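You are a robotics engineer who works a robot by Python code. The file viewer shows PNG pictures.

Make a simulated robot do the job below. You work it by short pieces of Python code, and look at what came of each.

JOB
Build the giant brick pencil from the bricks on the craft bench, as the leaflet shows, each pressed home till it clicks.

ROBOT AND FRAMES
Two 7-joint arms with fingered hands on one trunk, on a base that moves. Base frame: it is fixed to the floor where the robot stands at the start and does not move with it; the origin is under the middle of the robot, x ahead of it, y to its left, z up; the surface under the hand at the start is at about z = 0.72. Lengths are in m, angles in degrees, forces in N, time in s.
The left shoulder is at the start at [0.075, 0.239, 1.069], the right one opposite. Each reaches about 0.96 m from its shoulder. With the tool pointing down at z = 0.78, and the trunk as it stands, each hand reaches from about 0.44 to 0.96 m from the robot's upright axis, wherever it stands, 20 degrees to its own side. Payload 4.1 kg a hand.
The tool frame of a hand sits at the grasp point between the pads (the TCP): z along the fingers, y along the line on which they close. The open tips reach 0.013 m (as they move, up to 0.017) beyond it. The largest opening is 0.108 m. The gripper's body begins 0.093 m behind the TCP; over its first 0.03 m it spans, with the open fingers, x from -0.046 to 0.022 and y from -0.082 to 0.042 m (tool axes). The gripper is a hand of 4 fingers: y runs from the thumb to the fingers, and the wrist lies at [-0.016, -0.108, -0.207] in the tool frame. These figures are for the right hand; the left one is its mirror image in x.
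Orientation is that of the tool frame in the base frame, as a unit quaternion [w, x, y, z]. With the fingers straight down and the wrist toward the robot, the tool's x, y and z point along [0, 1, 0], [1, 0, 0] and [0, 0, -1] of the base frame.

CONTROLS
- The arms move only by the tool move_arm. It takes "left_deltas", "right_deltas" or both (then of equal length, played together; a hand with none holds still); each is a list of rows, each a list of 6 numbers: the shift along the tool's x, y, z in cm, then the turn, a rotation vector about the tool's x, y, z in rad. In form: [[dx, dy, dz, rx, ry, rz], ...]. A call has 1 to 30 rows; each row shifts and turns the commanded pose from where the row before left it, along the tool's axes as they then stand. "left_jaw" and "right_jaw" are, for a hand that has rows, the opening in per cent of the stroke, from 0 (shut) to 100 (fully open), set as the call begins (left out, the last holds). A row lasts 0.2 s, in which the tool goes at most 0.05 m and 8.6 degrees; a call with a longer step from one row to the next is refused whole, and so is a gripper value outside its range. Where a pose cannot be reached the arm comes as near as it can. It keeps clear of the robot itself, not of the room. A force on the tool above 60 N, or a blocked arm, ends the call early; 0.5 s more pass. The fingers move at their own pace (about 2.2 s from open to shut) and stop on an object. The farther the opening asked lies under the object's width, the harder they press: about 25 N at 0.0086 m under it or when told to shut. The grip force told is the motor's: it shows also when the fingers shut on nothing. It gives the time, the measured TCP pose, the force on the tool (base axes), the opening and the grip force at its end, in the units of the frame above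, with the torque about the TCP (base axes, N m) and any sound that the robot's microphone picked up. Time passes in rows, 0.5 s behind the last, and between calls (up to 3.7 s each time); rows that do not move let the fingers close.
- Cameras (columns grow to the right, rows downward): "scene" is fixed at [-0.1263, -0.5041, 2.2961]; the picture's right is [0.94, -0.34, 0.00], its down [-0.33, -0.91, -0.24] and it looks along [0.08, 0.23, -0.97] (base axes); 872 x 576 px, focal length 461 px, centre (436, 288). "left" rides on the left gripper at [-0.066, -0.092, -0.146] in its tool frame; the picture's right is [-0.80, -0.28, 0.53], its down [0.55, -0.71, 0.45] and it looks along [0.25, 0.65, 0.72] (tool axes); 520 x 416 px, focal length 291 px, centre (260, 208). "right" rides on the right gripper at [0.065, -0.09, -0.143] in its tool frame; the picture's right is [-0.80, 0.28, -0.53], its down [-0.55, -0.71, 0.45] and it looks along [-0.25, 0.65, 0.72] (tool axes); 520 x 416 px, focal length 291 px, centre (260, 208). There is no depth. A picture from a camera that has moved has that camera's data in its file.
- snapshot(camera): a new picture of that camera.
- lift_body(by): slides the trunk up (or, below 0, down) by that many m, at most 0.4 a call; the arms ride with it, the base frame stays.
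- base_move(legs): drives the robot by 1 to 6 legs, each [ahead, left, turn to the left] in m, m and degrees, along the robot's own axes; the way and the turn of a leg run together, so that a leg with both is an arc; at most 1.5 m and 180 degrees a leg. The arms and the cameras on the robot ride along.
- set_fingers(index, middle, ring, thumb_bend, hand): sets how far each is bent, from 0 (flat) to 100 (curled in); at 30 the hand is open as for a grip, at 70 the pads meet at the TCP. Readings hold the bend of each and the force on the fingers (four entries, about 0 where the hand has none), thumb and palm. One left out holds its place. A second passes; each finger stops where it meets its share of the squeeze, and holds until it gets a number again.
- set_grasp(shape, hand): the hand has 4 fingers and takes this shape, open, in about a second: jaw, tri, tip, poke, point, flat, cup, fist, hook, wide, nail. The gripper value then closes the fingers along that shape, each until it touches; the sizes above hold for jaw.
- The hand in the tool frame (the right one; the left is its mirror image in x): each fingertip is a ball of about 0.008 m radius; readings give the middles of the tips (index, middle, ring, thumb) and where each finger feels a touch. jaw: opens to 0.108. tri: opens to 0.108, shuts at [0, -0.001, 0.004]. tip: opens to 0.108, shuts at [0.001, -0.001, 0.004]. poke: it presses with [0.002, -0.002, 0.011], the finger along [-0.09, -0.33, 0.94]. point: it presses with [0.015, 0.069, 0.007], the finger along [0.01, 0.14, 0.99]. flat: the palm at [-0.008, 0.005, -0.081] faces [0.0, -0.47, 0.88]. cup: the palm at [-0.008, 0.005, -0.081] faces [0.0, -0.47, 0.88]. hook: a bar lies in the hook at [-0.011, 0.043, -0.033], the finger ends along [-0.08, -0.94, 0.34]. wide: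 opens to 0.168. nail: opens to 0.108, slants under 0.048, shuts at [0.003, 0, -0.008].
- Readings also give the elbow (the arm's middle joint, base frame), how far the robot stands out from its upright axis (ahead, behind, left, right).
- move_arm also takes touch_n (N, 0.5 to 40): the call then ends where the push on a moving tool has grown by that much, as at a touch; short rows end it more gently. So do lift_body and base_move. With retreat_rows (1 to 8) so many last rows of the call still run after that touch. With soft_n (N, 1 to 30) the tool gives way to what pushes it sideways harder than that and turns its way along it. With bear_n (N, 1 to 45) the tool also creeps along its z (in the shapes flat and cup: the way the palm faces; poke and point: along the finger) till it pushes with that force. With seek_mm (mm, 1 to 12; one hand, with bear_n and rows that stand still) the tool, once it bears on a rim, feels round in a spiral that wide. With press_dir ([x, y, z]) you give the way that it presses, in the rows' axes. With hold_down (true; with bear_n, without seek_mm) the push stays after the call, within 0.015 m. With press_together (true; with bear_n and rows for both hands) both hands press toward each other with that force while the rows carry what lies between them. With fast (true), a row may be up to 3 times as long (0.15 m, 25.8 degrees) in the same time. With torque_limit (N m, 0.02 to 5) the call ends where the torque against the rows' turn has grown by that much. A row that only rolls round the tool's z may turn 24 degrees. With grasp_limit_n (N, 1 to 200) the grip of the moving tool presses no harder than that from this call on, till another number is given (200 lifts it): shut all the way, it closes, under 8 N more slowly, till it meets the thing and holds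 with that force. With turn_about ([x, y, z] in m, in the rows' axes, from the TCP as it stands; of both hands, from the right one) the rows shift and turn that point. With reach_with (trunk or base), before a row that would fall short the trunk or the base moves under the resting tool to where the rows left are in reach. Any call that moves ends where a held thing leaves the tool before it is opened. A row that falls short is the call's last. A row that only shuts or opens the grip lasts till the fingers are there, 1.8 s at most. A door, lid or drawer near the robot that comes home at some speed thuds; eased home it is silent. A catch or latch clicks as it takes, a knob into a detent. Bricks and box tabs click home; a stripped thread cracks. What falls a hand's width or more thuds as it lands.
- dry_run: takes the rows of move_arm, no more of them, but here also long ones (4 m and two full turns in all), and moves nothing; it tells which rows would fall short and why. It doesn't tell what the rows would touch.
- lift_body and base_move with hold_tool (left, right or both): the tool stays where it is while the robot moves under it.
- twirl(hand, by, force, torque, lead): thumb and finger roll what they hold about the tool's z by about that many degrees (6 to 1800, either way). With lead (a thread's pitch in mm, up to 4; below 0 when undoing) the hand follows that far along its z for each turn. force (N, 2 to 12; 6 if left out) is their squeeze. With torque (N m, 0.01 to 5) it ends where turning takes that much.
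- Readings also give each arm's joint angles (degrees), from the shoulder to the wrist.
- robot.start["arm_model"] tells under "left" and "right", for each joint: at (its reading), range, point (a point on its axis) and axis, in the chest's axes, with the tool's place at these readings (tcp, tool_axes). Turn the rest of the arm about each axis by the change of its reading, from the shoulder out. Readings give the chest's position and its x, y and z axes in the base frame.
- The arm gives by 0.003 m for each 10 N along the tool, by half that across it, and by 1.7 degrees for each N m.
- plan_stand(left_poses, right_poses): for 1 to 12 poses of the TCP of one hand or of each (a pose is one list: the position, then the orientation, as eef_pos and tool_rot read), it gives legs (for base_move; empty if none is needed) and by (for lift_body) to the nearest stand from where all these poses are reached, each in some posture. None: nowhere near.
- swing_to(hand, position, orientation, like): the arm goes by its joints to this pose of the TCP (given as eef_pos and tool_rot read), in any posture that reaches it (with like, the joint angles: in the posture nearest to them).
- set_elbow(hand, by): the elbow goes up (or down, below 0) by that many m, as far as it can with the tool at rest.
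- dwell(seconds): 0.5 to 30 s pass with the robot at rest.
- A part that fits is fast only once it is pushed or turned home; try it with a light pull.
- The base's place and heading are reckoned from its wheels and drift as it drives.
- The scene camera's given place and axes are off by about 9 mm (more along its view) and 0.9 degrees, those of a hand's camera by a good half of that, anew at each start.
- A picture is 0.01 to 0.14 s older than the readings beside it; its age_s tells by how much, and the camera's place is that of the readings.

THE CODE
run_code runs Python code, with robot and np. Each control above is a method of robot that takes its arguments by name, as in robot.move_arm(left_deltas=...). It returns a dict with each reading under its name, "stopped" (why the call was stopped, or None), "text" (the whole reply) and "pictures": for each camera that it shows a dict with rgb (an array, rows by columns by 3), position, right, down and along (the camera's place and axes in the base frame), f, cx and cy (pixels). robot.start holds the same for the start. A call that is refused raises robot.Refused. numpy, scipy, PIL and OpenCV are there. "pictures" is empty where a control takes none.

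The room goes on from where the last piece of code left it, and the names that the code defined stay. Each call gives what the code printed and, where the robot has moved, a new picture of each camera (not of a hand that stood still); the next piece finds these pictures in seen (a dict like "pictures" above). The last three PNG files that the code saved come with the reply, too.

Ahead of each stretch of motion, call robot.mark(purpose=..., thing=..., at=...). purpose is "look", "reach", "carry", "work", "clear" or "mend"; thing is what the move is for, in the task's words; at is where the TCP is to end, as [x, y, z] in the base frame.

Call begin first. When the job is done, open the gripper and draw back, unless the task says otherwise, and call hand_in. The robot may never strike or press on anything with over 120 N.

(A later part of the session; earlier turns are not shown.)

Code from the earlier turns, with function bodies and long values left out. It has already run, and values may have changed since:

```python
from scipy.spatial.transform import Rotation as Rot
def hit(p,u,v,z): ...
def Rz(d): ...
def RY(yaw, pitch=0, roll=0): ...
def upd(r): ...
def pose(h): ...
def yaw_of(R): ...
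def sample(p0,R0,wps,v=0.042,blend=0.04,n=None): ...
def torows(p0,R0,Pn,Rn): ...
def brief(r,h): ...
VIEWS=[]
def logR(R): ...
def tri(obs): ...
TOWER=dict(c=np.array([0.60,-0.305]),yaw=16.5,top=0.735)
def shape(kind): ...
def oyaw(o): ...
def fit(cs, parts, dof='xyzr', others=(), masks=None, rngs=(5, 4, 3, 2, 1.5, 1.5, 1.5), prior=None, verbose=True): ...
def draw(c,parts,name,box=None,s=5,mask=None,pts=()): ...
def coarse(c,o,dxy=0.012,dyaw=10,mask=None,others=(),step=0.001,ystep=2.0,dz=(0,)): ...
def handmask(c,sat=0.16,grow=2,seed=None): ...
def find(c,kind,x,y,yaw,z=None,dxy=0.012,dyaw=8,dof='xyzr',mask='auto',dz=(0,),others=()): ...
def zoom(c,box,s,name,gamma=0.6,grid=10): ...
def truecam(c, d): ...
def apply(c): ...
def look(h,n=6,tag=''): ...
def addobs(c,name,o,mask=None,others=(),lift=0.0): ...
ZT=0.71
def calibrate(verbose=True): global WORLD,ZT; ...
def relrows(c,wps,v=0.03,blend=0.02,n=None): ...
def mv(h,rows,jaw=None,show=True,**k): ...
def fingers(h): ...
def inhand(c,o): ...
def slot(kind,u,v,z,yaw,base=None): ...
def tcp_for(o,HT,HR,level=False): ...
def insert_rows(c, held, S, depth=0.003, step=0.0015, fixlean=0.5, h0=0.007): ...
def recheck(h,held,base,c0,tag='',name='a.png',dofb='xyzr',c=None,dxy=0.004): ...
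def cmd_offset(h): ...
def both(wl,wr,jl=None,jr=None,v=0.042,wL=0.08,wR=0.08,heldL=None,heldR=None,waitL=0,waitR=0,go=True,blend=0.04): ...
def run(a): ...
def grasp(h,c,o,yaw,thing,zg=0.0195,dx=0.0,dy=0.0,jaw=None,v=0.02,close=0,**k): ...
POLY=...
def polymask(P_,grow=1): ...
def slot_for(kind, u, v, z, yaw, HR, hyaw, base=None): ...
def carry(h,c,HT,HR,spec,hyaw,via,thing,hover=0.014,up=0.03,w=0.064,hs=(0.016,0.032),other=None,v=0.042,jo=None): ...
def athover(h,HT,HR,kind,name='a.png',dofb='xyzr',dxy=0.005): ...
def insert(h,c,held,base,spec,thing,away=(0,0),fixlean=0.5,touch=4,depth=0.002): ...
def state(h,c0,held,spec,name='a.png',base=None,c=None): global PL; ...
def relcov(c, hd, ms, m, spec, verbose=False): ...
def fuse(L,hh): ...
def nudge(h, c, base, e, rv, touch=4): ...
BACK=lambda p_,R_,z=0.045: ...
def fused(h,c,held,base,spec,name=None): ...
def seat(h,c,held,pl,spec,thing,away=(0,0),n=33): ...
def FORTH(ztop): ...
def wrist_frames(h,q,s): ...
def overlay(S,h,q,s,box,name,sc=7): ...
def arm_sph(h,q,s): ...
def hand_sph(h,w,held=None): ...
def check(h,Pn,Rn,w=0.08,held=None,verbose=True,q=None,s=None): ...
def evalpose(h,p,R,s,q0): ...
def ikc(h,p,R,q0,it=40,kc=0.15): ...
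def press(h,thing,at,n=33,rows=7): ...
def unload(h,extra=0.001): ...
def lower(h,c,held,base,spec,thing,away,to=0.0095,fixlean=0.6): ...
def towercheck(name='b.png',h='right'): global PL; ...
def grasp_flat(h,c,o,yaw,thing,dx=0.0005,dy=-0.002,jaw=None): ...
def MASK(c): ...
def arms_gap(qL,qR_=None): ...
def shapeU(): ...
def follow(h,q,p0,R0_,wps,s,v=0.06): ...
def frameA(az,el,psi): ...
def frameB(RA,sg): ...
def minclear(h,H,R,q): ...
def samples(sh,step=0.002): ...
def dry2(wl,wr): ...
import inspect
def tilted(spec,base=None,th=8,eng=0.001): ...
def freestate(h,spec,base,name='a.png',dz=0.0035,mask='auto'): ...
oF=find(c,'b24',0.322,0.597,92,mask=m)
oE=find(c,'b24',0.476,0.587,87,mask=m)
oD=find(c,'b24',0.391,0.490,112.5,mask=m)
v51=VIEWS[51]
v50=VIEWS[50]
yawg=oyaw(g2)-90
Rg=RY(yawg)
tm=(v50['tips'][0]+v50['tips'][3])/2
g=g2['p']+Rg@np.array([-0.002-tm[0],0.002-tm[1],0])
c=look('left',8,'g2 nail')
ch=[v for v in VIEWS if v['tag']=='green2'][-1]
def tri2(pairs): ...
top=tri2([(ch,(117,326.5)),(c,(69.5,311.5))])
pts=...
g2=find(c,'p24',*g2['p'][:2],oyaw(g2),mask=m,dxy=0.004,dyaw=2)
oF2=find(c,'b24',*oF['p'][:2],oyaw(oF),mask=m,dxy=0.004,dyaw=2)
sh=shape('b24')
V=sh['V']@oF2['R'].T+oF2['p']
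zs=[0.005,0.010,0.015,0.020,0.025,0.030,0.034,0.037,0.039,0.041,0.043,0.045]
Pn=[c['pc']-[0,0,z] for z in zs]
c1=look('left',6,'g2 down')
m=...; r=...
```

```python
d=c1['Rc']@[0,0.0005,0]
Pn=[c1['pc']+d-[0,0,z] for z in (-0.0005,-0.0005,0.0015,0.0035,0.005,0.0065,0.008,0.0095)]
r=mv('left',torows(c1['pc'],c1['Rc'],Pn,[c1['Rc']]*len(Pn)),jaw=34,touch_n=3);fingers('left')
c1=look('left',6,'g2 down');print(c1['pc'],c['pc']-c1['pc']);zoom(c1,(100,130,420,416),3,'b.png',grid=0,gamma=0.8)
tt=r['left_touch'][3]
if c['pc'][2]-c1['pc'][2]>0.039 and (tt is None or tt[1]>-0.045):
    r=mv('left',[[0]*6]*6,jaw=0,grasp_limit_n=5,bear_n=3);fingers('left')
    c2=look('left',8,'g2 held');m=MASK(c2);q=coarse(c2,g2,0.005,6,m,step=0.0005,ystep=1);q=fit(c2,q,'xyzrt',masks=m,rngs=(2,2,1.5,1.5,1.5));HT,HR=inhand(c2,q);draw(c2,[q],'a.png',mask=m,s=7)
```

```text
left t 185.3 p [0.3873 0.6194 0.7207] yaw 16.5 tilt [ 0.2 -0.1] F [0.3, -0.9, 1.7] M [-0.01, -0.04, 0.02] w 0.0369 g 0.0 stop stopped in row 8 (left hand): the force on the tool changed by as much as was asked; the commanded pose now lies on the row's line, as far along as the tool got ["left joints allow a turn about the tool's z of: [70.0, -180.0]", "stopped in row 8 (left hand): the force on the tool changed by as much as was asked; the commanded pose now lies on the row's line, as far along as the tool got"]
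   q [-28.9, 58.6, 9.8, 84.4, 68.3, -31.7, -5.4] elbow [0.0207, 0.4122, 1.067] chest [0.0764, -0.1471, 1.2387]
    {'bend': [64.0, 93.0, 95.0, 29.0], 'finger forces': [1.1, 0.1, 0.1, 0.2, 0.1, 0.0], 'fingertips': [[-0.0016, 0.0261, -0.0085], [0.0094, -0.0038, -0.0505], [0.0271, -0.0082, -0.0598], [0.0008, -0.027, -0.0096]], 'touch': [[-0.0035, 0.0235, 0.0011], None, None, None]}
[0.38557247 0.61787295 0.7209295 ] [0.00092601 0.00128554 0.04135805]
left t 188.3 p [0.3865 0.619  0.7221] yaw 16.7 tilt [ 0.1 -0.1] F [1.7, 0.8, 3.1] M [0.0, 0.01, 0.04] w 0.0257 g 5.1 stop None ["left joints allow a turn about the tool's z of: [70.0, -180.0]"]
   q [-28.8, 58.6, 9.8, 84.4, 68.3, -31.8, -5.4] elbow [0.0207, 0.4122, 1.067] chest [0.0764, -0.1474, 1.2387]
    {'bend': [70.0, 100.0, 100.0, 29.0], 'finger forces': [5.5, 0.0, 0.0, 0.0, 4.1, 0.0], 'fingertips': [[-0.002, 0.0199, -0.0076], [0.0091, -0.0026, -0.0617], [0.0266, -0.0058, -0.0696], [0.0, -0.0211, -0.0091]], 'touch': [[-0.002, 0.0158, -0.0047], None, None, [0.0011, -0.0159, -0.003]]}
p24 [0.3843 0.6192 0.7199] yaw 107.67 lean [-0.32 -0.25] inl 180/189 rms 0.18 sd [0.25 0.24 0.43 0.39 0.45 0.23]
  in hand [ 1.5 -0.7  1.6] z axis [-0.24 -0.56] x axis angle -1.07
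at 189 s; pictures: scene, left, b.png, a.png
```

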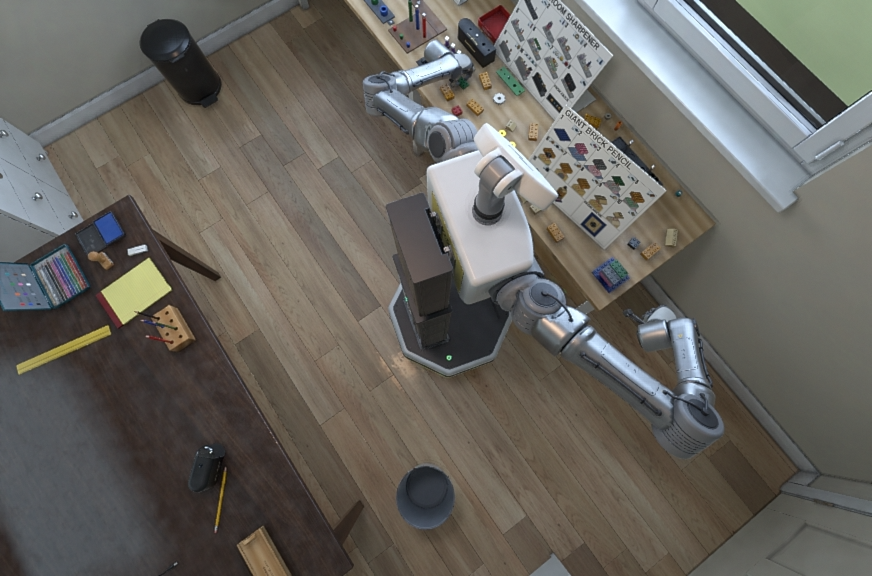

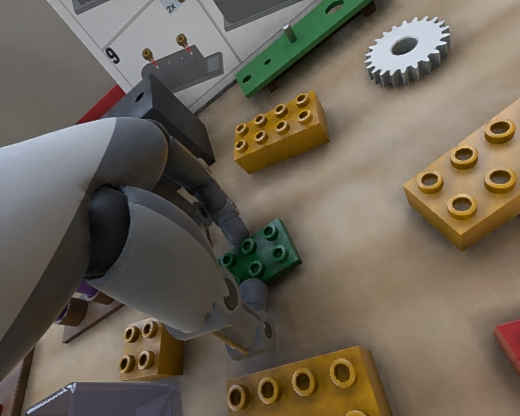

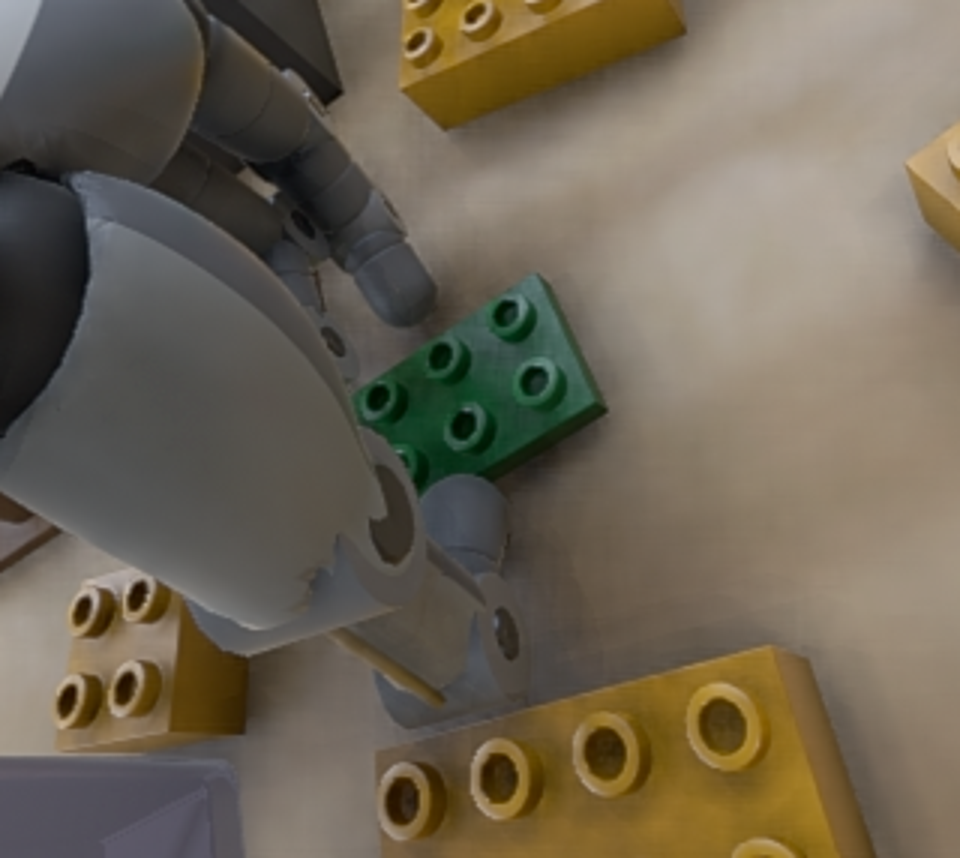

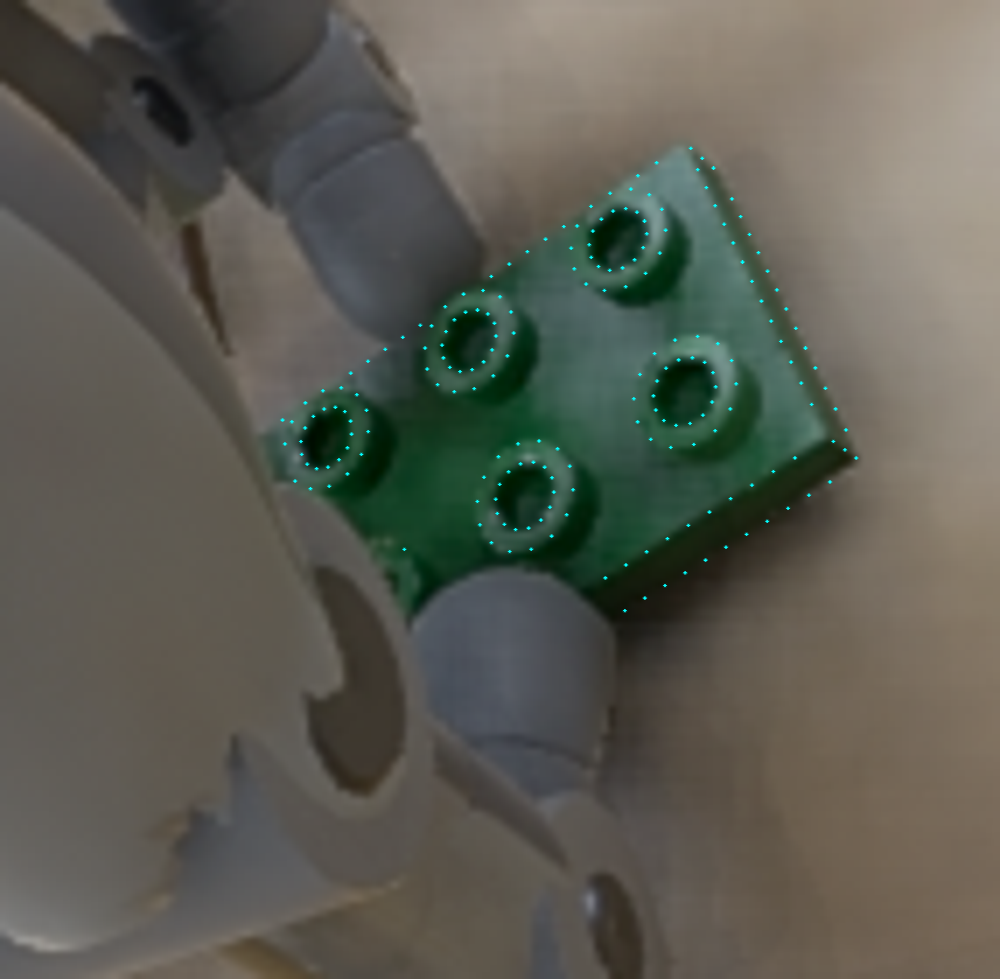

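```python
oD2=find(c2,'b24',*oD['p'][:2],oyaw(oD),mask=m,dxy=0.004,dyaw=2)
T=dict(kind='p24',p=np.r_[oD2['p'][:2],q['p'][2]+0.0236],R=Rz(oyaw(oD2)));pf,Rf=tcp_for(T,HT,HR,True);print(pf,yaw_of(Rf))
up=[c2['pc']+[0,0,z] for z in (0.006,0.014,0.022)]
Pn,Rn=sample(up[-1],c2['Rc'],[(c2['pc']+[0,0,0.036],c2['Rc']),(pf+[0,0,0.012],Rf),(pf+[0,0,0.006],Rf)],0.02,0.012)
rows=torows(c2['pc'],c2['Rc'],up+list(Pn),[c2['Rc']]*3+list(Rn));print(len(rows),robot.dry_run(left_deltas=rows)['text'][:80])
robot.mark(purpose='carry',thing='second green plate',at=list(pf));r=mv('left',rows);fingers('left')
c=look('left',8,'g2 over');m=MASK(c);hd=dict(kind='p24',p=c['pc']+c['Rc']@HT,R=c['Rc']@HR);hd=fit(c,coarse(c,hd,0.003,4,m,step=0.0005,ystep=1),'xyzrt',masks=m,rngs=(2,2,1.5,1.5));inhand(c,hd)
draw(c,[hd,oD2],'a.png',mask=m,s=7)
```

```text
b24 [0.3916 0.4885 0.72  ] yaw 112.45 lean [0. 0.] inl 177/205 rms 0.27 sd [0.12 0.04 0.21 0.1 ]
[0.39275678 0.48732487 0.74511233] 21.385579247761545
13 every row is in reach
left fingertips at the last pose, as now bent (base frame)
left t 193.9 p [0.3949 0.4867 0.7512] yaw 21.2 tilt [0.  0.3] F [0.3, -0.3, 0.6] M [-0.02, -0.01, -0.01] w 0.024 g 4.6 stop None ["left joints allow a turn about the tool's z of: [30.0, -230.0]"]
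   q [-34.3, 44.8, 13.0, 111.0, 33.2, -46.3, 23.9] elbow [-0.0311, 0.3528, 1.0153] chest [0.0759, -0.1481, 1.2392]
    {'bend': [70.0, 100.0, 100.0, 29.0], 'finger forces': [3.9, 0.1, 0.0, 0.0, 3.7, 0.0], 'fingertips': [[-0.0013, 0.02, -0.0063], [0.0091, -0.0026, -0.0617], [0.0268, -0.0046, -0.0692], [0.0, -0.0211, -0.0091]], 'touch': [[0.0032, 0.0154, -0.0002], None, None, [0.0055, -0.0154, -0.0019]]}
p24 [0.3924 0.4881 0.7474] yaw 110.78 lean [ 4.28 -6.92] inl 171/185 rms 0.22 sd [0.22 0.27 0.44 0.49 0.45 0.28]
  in hand [ 2.  -0.7  3.5] z axis [-7.68  1.37] x axis angle 0.44
at 194 s; pictures: scene, left, a.png
```

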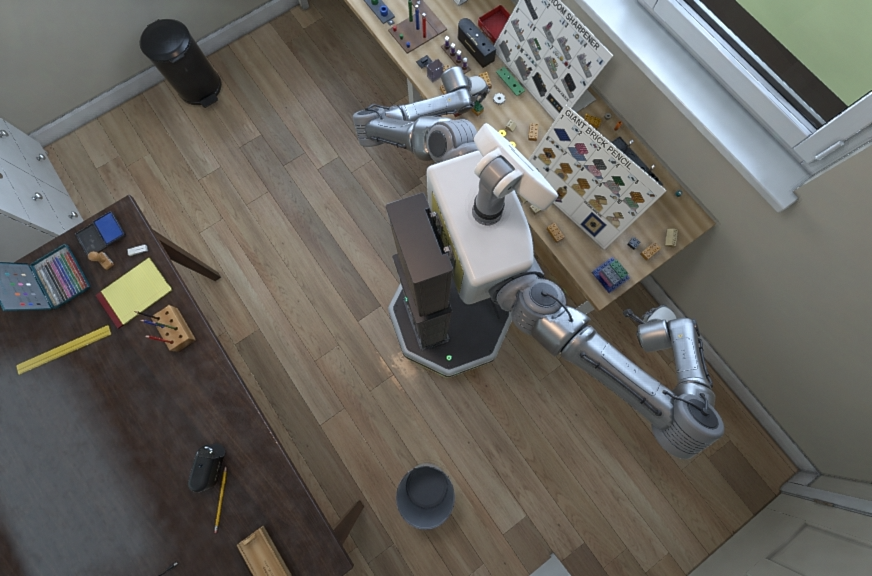

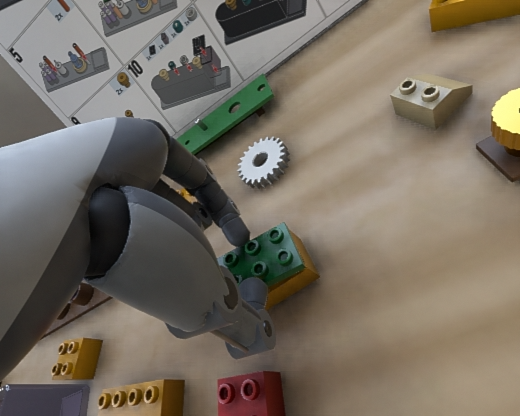

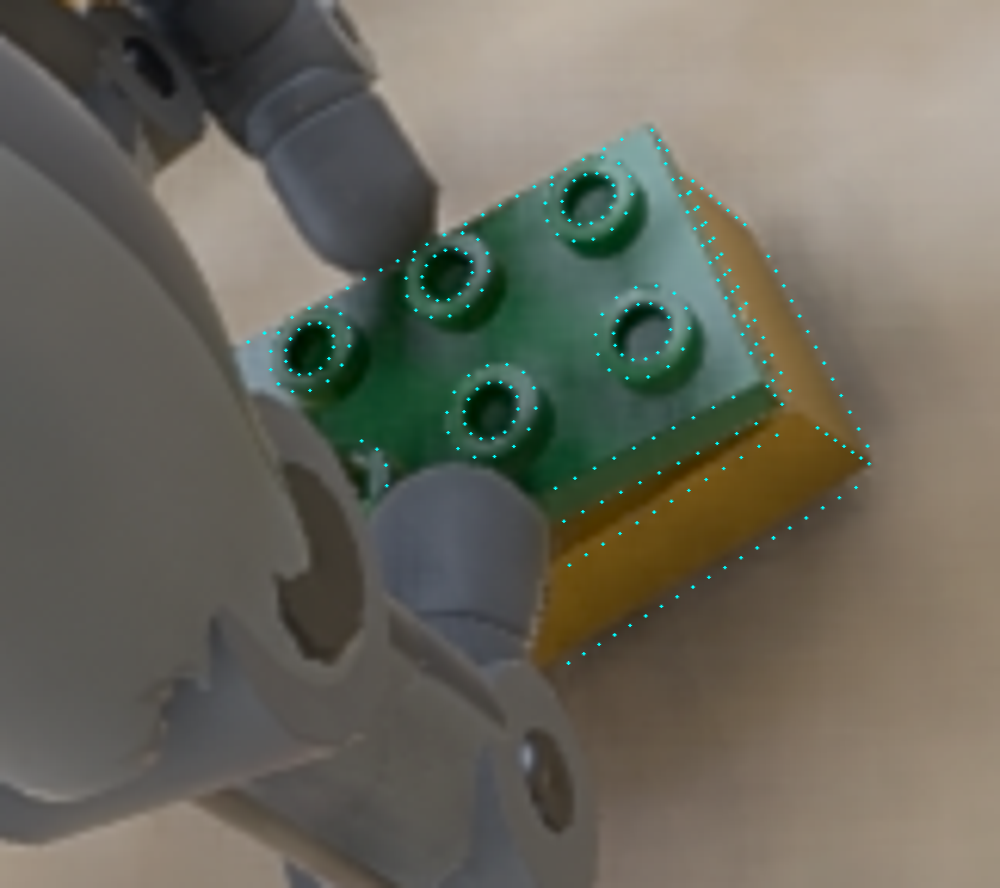

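```python
Pn=[c['pc']-[0,0,z] for z in (0.0015,0.003,0.0042)]
r=mv('left',torows(c['pc'],c['Rc'],Pn,[c['Rc']]*3),touch_n=1.5);fingers('left')
p_,R_=pose('left');hv=np.r_[oD2['p'][:2],ZT+0.0236+0.05]
a,good=both([(p_+[0,0,0.028],R_),(hv,RY(-67.5))],None,jl=42,waitL=3,wL=0.045,blend=0.015);print(good)
robot.mark(purpose='reach',thing='second green plate',at=list(hv));r=run(a)
r=upd(robot.set_grasp(shape='tri',hand='left'))
c=look('left',8,'g2 on rest');m=handmask(c)
oD3=find(c,'b24',*oD2['p'][:2],oyaw(oD2),mask=m,dxy=0.004,dyaw=2,others=[dict(hd,p=hd['p']-[0,0,0.004])])
g2=find(c,'p24',*oD2['p'][:2],oyaw(oD2),z=ZT+0.0236,mask=m,dxy=0.008,dyaw=8,dof='xyzrt');draw(c,[g2,oD3],'a.png',mask=m,s=7)
```

```text
left t 197.7 p [0.3937 0.4879 0.7477] yaw 21.2 tilt [-0.1  0.3] F [0.1, 1.0, 0.1] M [0.0, 0.0, 0.04] w 0.025 g 5.6 stop stopped in row 3 (left hand): the force on the tool changed by as much as was asked; the commanded pose now lies on the row's line, as far along as the tool got ["left joints allow a turn about the tool's z of: [30.0, -230.0]", "stopped in row 3 (left hand): the force on the tool changed by as much as was asked; the commanded pose now lies on the row's line, as far along as the tool got"]
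   q [-34.2, 44.6, 12.8, 110.4, 33.2, -45.8, 23.7] elbow [-0.034, 0.354, 1.0117] chest [0.0758, -0.1482, 1.2392]
    {'bend': [70.0, 100.0, 100.0, 29.0], 'finger forces': [6.8, 0.0, 0.0, 0.0, 4.5, 0.1], 'fingertips': [[-0.0013, 0.02, -0.0063], [0.0091, -0.0026, -0.0617], [0.0268, -0.0046, -0.0692], [0.0, -0.0211, -0.0091]], 'touch': [[0.0015, 0.0162, -0.0009], None, None, [0.004, -0.0154, -0.0022]]}
left rows 15 margin (25, 5) q [-22.  68.  13.  88. 108. -77. -88.] {}
rows 18 dry: every row is in reach
True
left t 203.1 p [0.3911 0.4892 0.7944] yaw -67.5 tilt [-0.2  0.3] F [0.0, 0.0, 1.5] M [0.04, 0.02, 0.02] w 0.0455 g 0.1 stop None ["left joints allow a turn about the tool's z of: [120.0, -50.0]"]
   q [-23.9, 72.1, 8.9, 88.7, 113.4, -71.4, -90.3] elbow [0.0761, 0.4549, 1.1317] chest [0.0763, -0.1476, 1.2395]
b24 [0.3913 0.4901 0.72  ] yaw 112.53 lean [0. 0.] inl 80/96 rms 0.15 sd [0.37 0.19 1.08 0.19]
p24 [0.3914 0.4891 0.7433] yaw 110.61 lean [-0.83  0.05] inl 285/315 rms 0.21 sd [0.25 0.13 0.44 0.32 0.38 0.16]
at 204 s; pictures: scene, left, a.png
```

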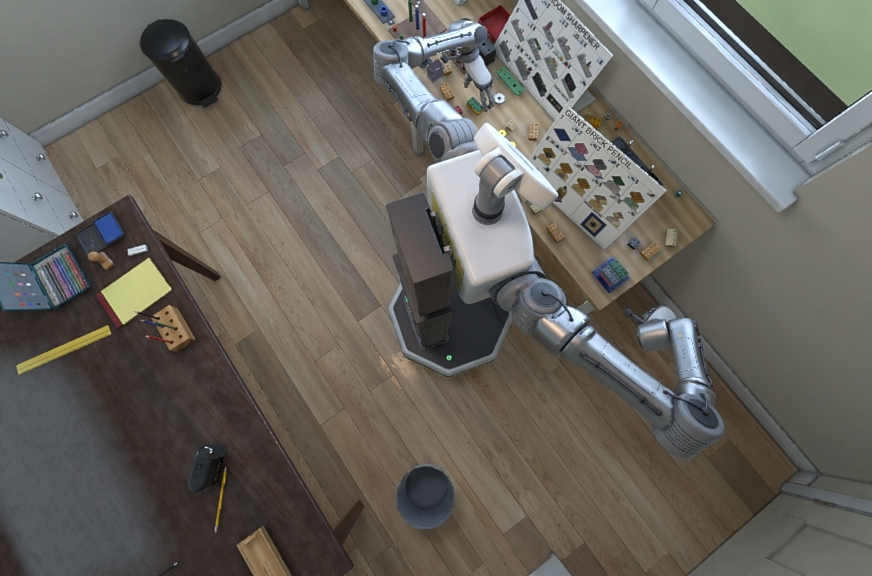

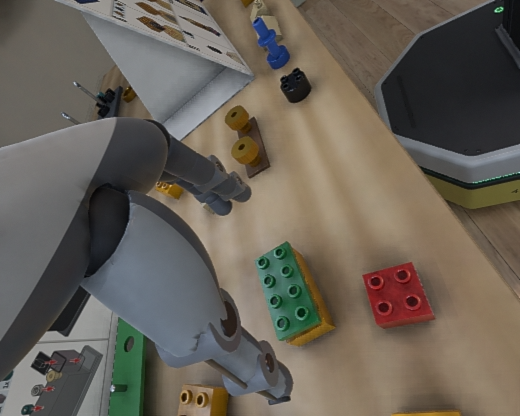

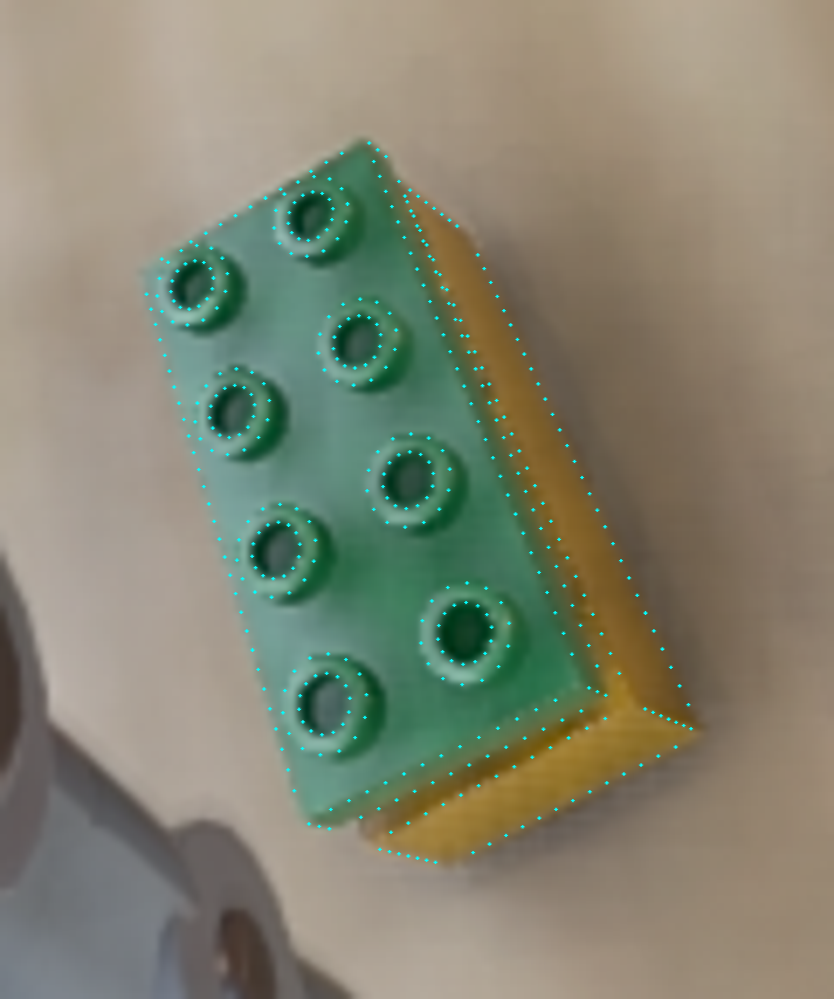

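```python
Rg=RY(oyaw(g2)-180);g=g2['p']+[0,0,0.0072]-Rg@np.array([0.001,-0.002,0])
robot.mark(purpose='reach',thing='second green plate',at=list(g))
r=mv('left',relrows(c,[(g+[0,0,0.025],Rg),(g,Rg)],v=0.014,blend=0.012),jaw=72);fingers('left')
c1=look('left',8,'g2 ends');m=handmask(c1);q=fit(c1,coarse(c1,g2,0.003,2,m,step=0.0005,ystep=1),'xyzr',masks=m,rngs=(2,2,1.5,1.5));t_,_=inhand(c1,q)
dz=t_[2]-0.0072;print('dz',dz)
if abs(dz)<0.003 and max(r['left_finger forces'])<1:
    r=mv('left',[[0,0,round(dz*100,2) if abs(dz)>0.0006 else 0,0,0,0]]+[[0]*6]*3,jaw=0,grasp_limit_n=14);fingers('left')
    c=look('left',8,'g2 held');m=MASK(c);q=fit(c,coarse(c,q,0.003,3,m,step=0.0005,ystep=1),'xyzrt',masks=m,rngs=(2,2,1.5,1.5,1.5));HT,HR=inhand(c,q);draw(c,[q],'a.png',mask=m,s=7)
```

```text
left t 206.0 p [0.3917 0.4894 0.7495] yaw -69.3 tilt [-0.  -0.6] F [-0.5, -0.2, 0.5] M [0.04, 0.0, -0.01] w 0.0786 g 0.0 stop None ["left joints allow a turn about the tool's z of: [120.0, -50.0]"]
   q [-17.9, 68.0, 3.3, 82.9, 109.7, -72.9, -94.2] elbow [0.0943, 0.4456, 1.1006] chest [0.0778, -0.1474, 1.2397]
    {'bend': [41.0, 41.0, 95.0, 41.0], 'finger forces': [0.0, 0.1, 0.0, 0.0, 0.0, 0.0], 'fingertips': [[-0.0096, 0.0468, 0.0046], [0.0088, 0.0452, 0.0044], [0.0265, -0.0078, -0.0606], [0.0056, -0.0476, 0.0022]], 'touch': [[0.0015, 0.0162, -0.0009], None, None, [0.004, -0.0154, -0.0022]]}
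p24 [0.3925 0.4899 0.7443] yaw 110.63 lean [-0.83  0.05] inl 285/310 rms 0.22 sd [0.15 0.09 0.22 0.11]
  in hand [ 1.2 -1.7  6.4] z axis [-1.34 -0.31] x axis angle -89.78
dz -0.000770722496940184
left t 209.2 p [0.3922 0.4879 0.7503] yaw -69.3 tilt [-0.  -0.6] F [0.1, -0.7, 0.6] M [0.01, -0.02, 0.01] w 0.0574 g 14.5 stop None ["left joints allow a turn about the tool's z of: [120.0, -50.0]"]
   q [-18.0, 68.1, 3.4, 83.1, 109.7, -72.9, -94.1] elbow [0.0949, 0.4476, 1.0991] chest [0.0777, -0.1474, 1.2397]
    {'bend': [49.0, 49.0, 100.0, 48.0], 'finger forces': [6.4, 6.9, 0.0, 0.0, 13.5, 0.0], 'fingertips': [[-0.0094, 0.036, 0.0042], [0.0089, 0.0359, 0.0039], [0.027, -0.005, -0.0699], [0.0042, -0.0386, 0.0034]], 'touch': [[-0.0086, 0.03, 0.0045], [0.0088, 0.0309, 0.0038], None, [0.0049, -0.0332, 0.0028]]}
p24 [0.3912 0.4896 0.7442] yaw 110.01 lean [-1.38 -0.6 ] inl 258/283 rms 0.23 sd [0.28 0.19 0.42 0.3  0.36 0.16]
  in hand [ 0.2 -2.5  6.6] z axis [-1.96  0.04] x axis angle -89.25
at 210 s; pictures: scene, left, a.png
```

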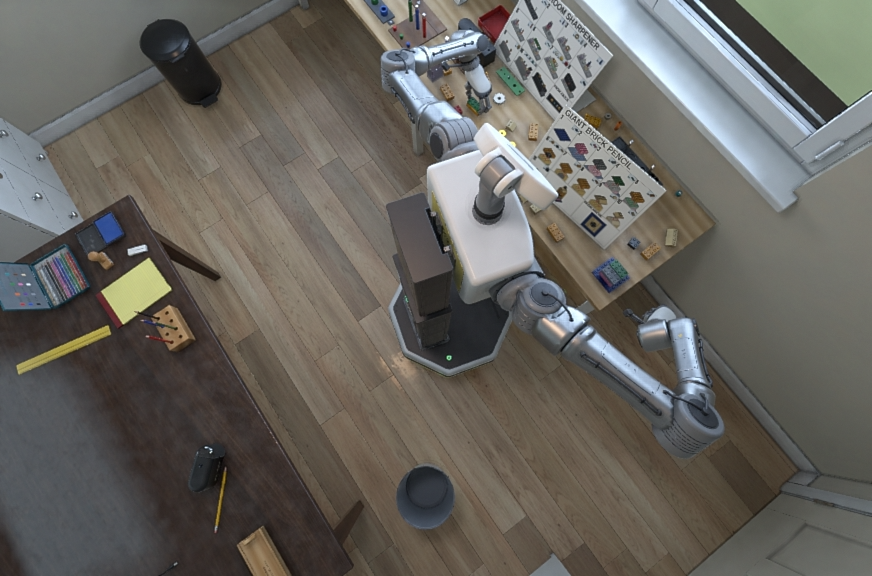

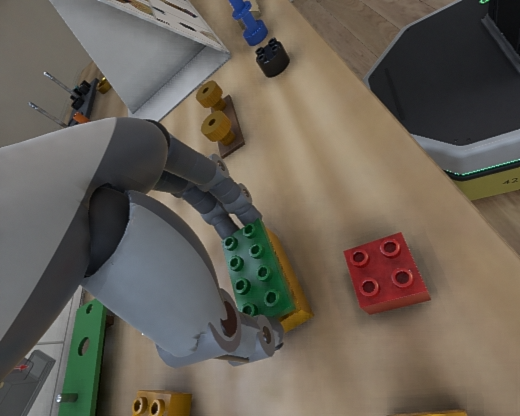

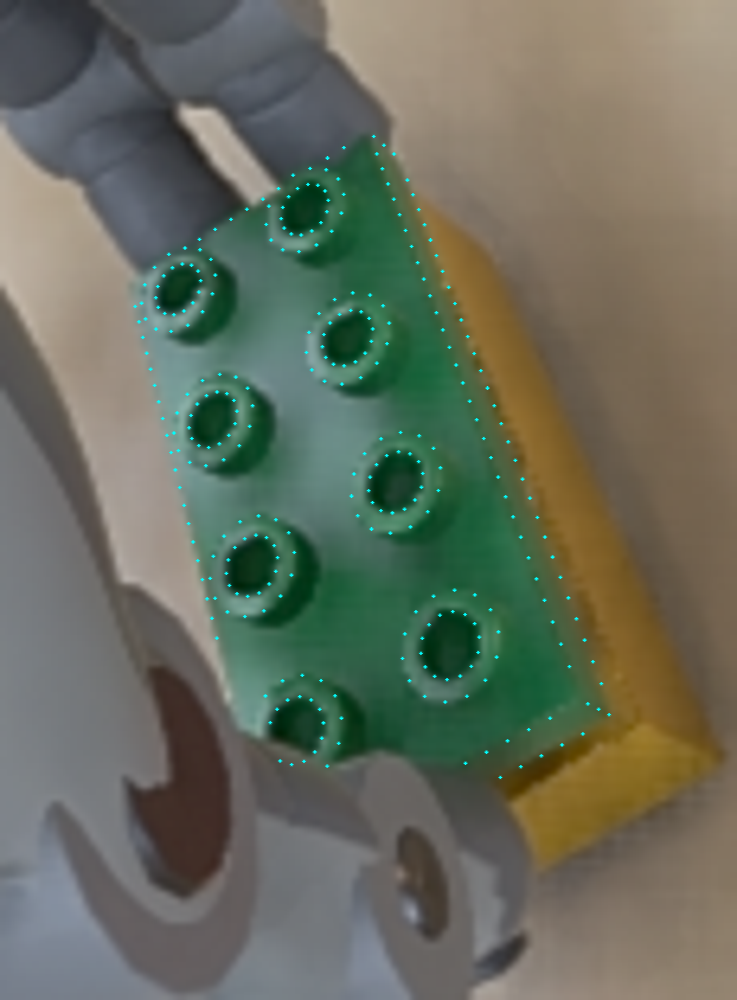

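```python
WORLD['oD']=(*oD3['p'][:2],oyaw(oD3));WORLD['oE']=(*oE['p'][:2],oyaw(oE));WORLD['oF']=(*oF2['p'][:2],oyaw(oF2))
via=[(c['pc']+[0,0,0.05],-69.3),((0.43,0.36,0.87),-72)]+FORTH(TOWER['top'])
spec,pf,a,good=carry('left',c,HT,HR,('p24',-0.016,0,0.0448,90),-73.5,via,'second green plate',hover=0.016,v=0.045);print(good,pf)
if good:
    robot.mark(purpose='carry',thing='second green plate',at=list(pf));r=run(a);fingers('left')
    c,held,pl=athover('left',HT,HR,'p24')
```

```text
left rows 23 margin (4, 11) q [ 42.  12. -65.  96.  40. -61.   6.] {'hand-pencil': (0.059, 7, 5), 'hand-tower': (-0.007, 22, 23)}
rows 23 dry: every row is in reach
True [ 0.5886112  -0.30749213  0.77221173]
left t 217.6 p [ 0.5872 -0.307   0.7887] yaw -74.4 tilt [0.1 0.4] F [-0.2, 0.6, 0.5] M [-0.01, 0.01, 0.02] w 0.0568 g 13.3 stop None ["left joints allow a turn about the tool's z of: [120.0, -50.0]"]
   q [39.1, 9.8, -60.8, 96.5, 37.8, -65.1, 1.8] elbow [0.4053, 0.101, 0.9478] chest [0.0793, -0.1513, 1.2382]
    {'bend': [49.0, 49.0, 100.0, 50.0], 'finger forces': [6.3, 6.8, 0.0, 0.0, 13.2, 0.0], 'fingertips': [[-0.01, 0.0348, 0.0037], [0.0089, 0.0359, 0.0039], [0.0273, -0.004, -0.0712], [0.0042, -0.0386, 0.0034]], 'touch': [[-0.0087, 0.03, 0.0041], [0.0096, 0.0319, 0.0037], None, [0.0037, -0.0335, 0.0035]]}
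p24 [ 0.5852 -0.3038  0.7799] yaw 104.61 lean [-2.28 -1.06] inl 269/291 rms 0.23 sd [0.26 0.21 0.41 0.33 0.39 0.16]
  in hand [ 0.7 -2.6  6.9] z axis [-2.1   0.25] x axis angle -88.78
p66 [ 0.6013 -0.2984  0.7201] yaw 15.35 lean [0. 0.] inl 553/677 rms 0.27 sd [0.07 0.05 0.14 0.05]
  rel to base mm [-16.9  -0.9  59.8] yaw 89.26 pc [ 0.5852 -0.3065  0.7868]
at 218 s; pictures: scene, left, a.png
```

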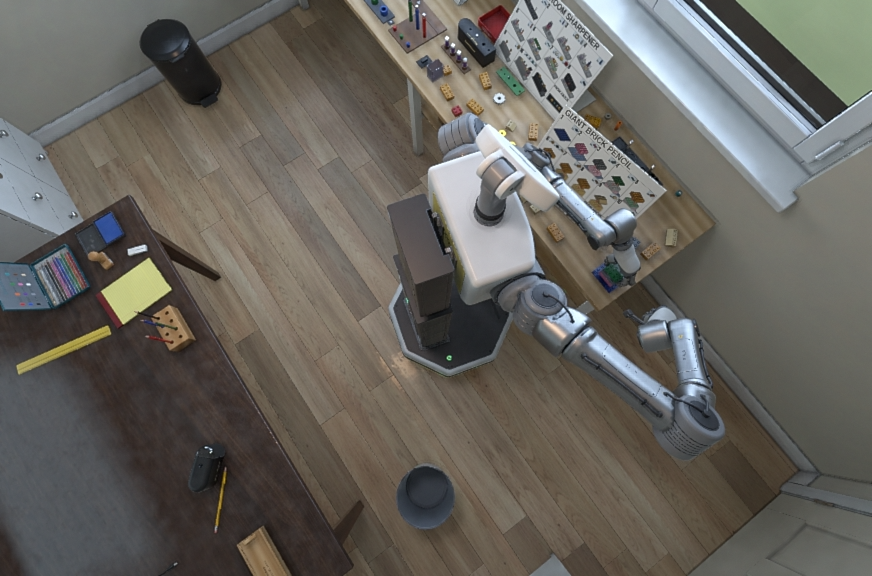

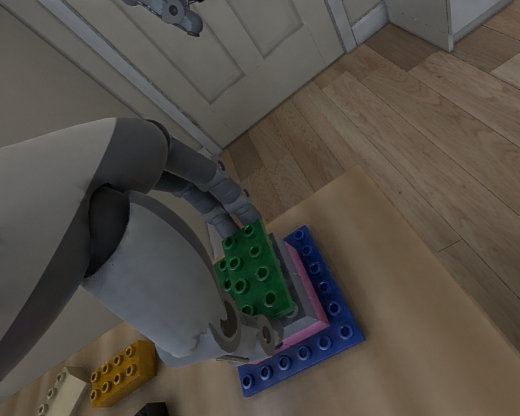

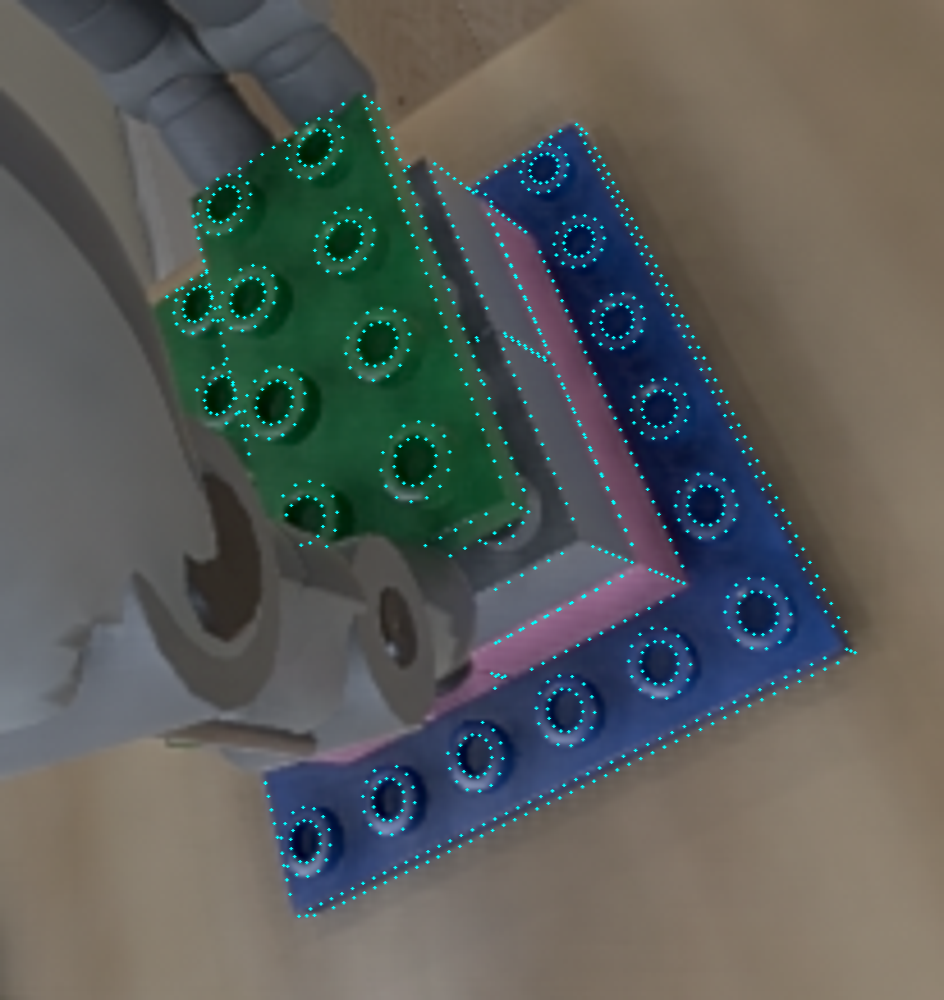

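```python
SIDE=True
held,pl,e,rv=fused('left',c,held,pl,spec,name='b.png')
S=slot(*spec,pl);dR=S['R']@held['R'].T;rv=logR(dR);rv[:2]*=0.8;dR=Rot.from_rotvec(rv).as_matrix()
R=dR@c['Rc'];p=S['p']-dR@(held['p']-c['pc']);hh=held['p'][2]-S['p'][2];U=pl['R'][:,0]
Pn=[p+U*o+[0,0,z] for z,o in ((hh-0.002,-0.001),(0.0095,-0.001),(0.007,-0.001),(0.0056,-0.001),(0.0048,-0.0002),(0.0038,-0.0002),(0.0028,-0.0002),(0.0018,-0.0002),(0.0008,-0.0002))]
robot.mark(purpose='carry',thing='second green plate',at=list(p))
r=mv('left',torows(c['pc'],c['Rc'],Pn,[R]*len(Pn)),touch_n=2.5);fingers('left')
c,held,pl,e,rv=state('left',c,held,spec,base=pl);held,pl,e,rv=fused('left',c,held,pl,spec,name='b.png')
```

```text
fused off slot mm [-1.07 -0.67 15.49] deg [ 0.6 -2.4 -0.7] [[-1.2, -1.0, 15.0], [-0.7, -0.4, 15.0]]
left t 223.0 p [ 0.5865 -0.3059  0.7755] yaw -73.3 tilt [-0.3 -1.8] F [0.0, 0.1, 1.4] M [-0.03, -0.03, -0.02] w 0.0561 g 13.7 stop stopped in row 9 (left hand): the force on the tool changed by as much as was asked; the commanded pose now lies on the row's line, as far along as the tool got ["left joints allow a turn about the tool's z of: [110.0, -50.0]", "stopped in row 9 (left hand): the force on the tool changed by as much as was asked; the commanded pose now lies on the row's line, as far along as the tool got"]
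   q [38.3, 9.7, -60.2, 94.6, 39.4, -63.2, 1.0] elbow [0.3998, 0.1006, 0.9467] chest [0.079, -0.1513, 1.2381]
    {'bend': [49.0, 49.0, 100.0, 49.0], 'finger forces': [6.8, 6.5, 0.1, 0.0, 13.3, 0.0], 'fingertips': [[-0.0095, 0.0352, 0.0047], [0.0086, 0.0359, 0.0044], [0.0273, -0.004, -0.0712], [0.0042, -0.0386, 0.0034]], 'touch': [[-0.0091, 0.0304, 0.0038], [0.0091, 0.0308, 0.005], None, [0.004, -0.0327, 0.0028]]}
p24 [ 0.5872 -0.3029  0.7691] yaw 105.58 lean [-0.56 -0.02] inl 262/290 rms 0.21 sd [0.25 0.21 0.41 0.32 0.36 0.15]
  in hand [ 0.9 -2.6  7. ] z axis [-2.37  0.31] x axis angle -88.99
p66 [ 0.602  -0.2984  0.7215] yaw 15.60 lean [0. 0.] inl 504/632 rms 0.28 sd [0.06 0.05 0.14 0.05]
  off slot mm [ 0.5 -0.3  2.8] deg [-0.1 -0.5 -0. ] pc [ 0.5873 -0.3055  0.7761]
  fused off slot mm [0.24 0.04 3.33] deg [ 0.1 -0.2  0. ] [[0.4, -0.3, 2.8], [0.7, 0.4, 2.7]]
at 226 s; pictures: scene, left, a.png, b.png
```

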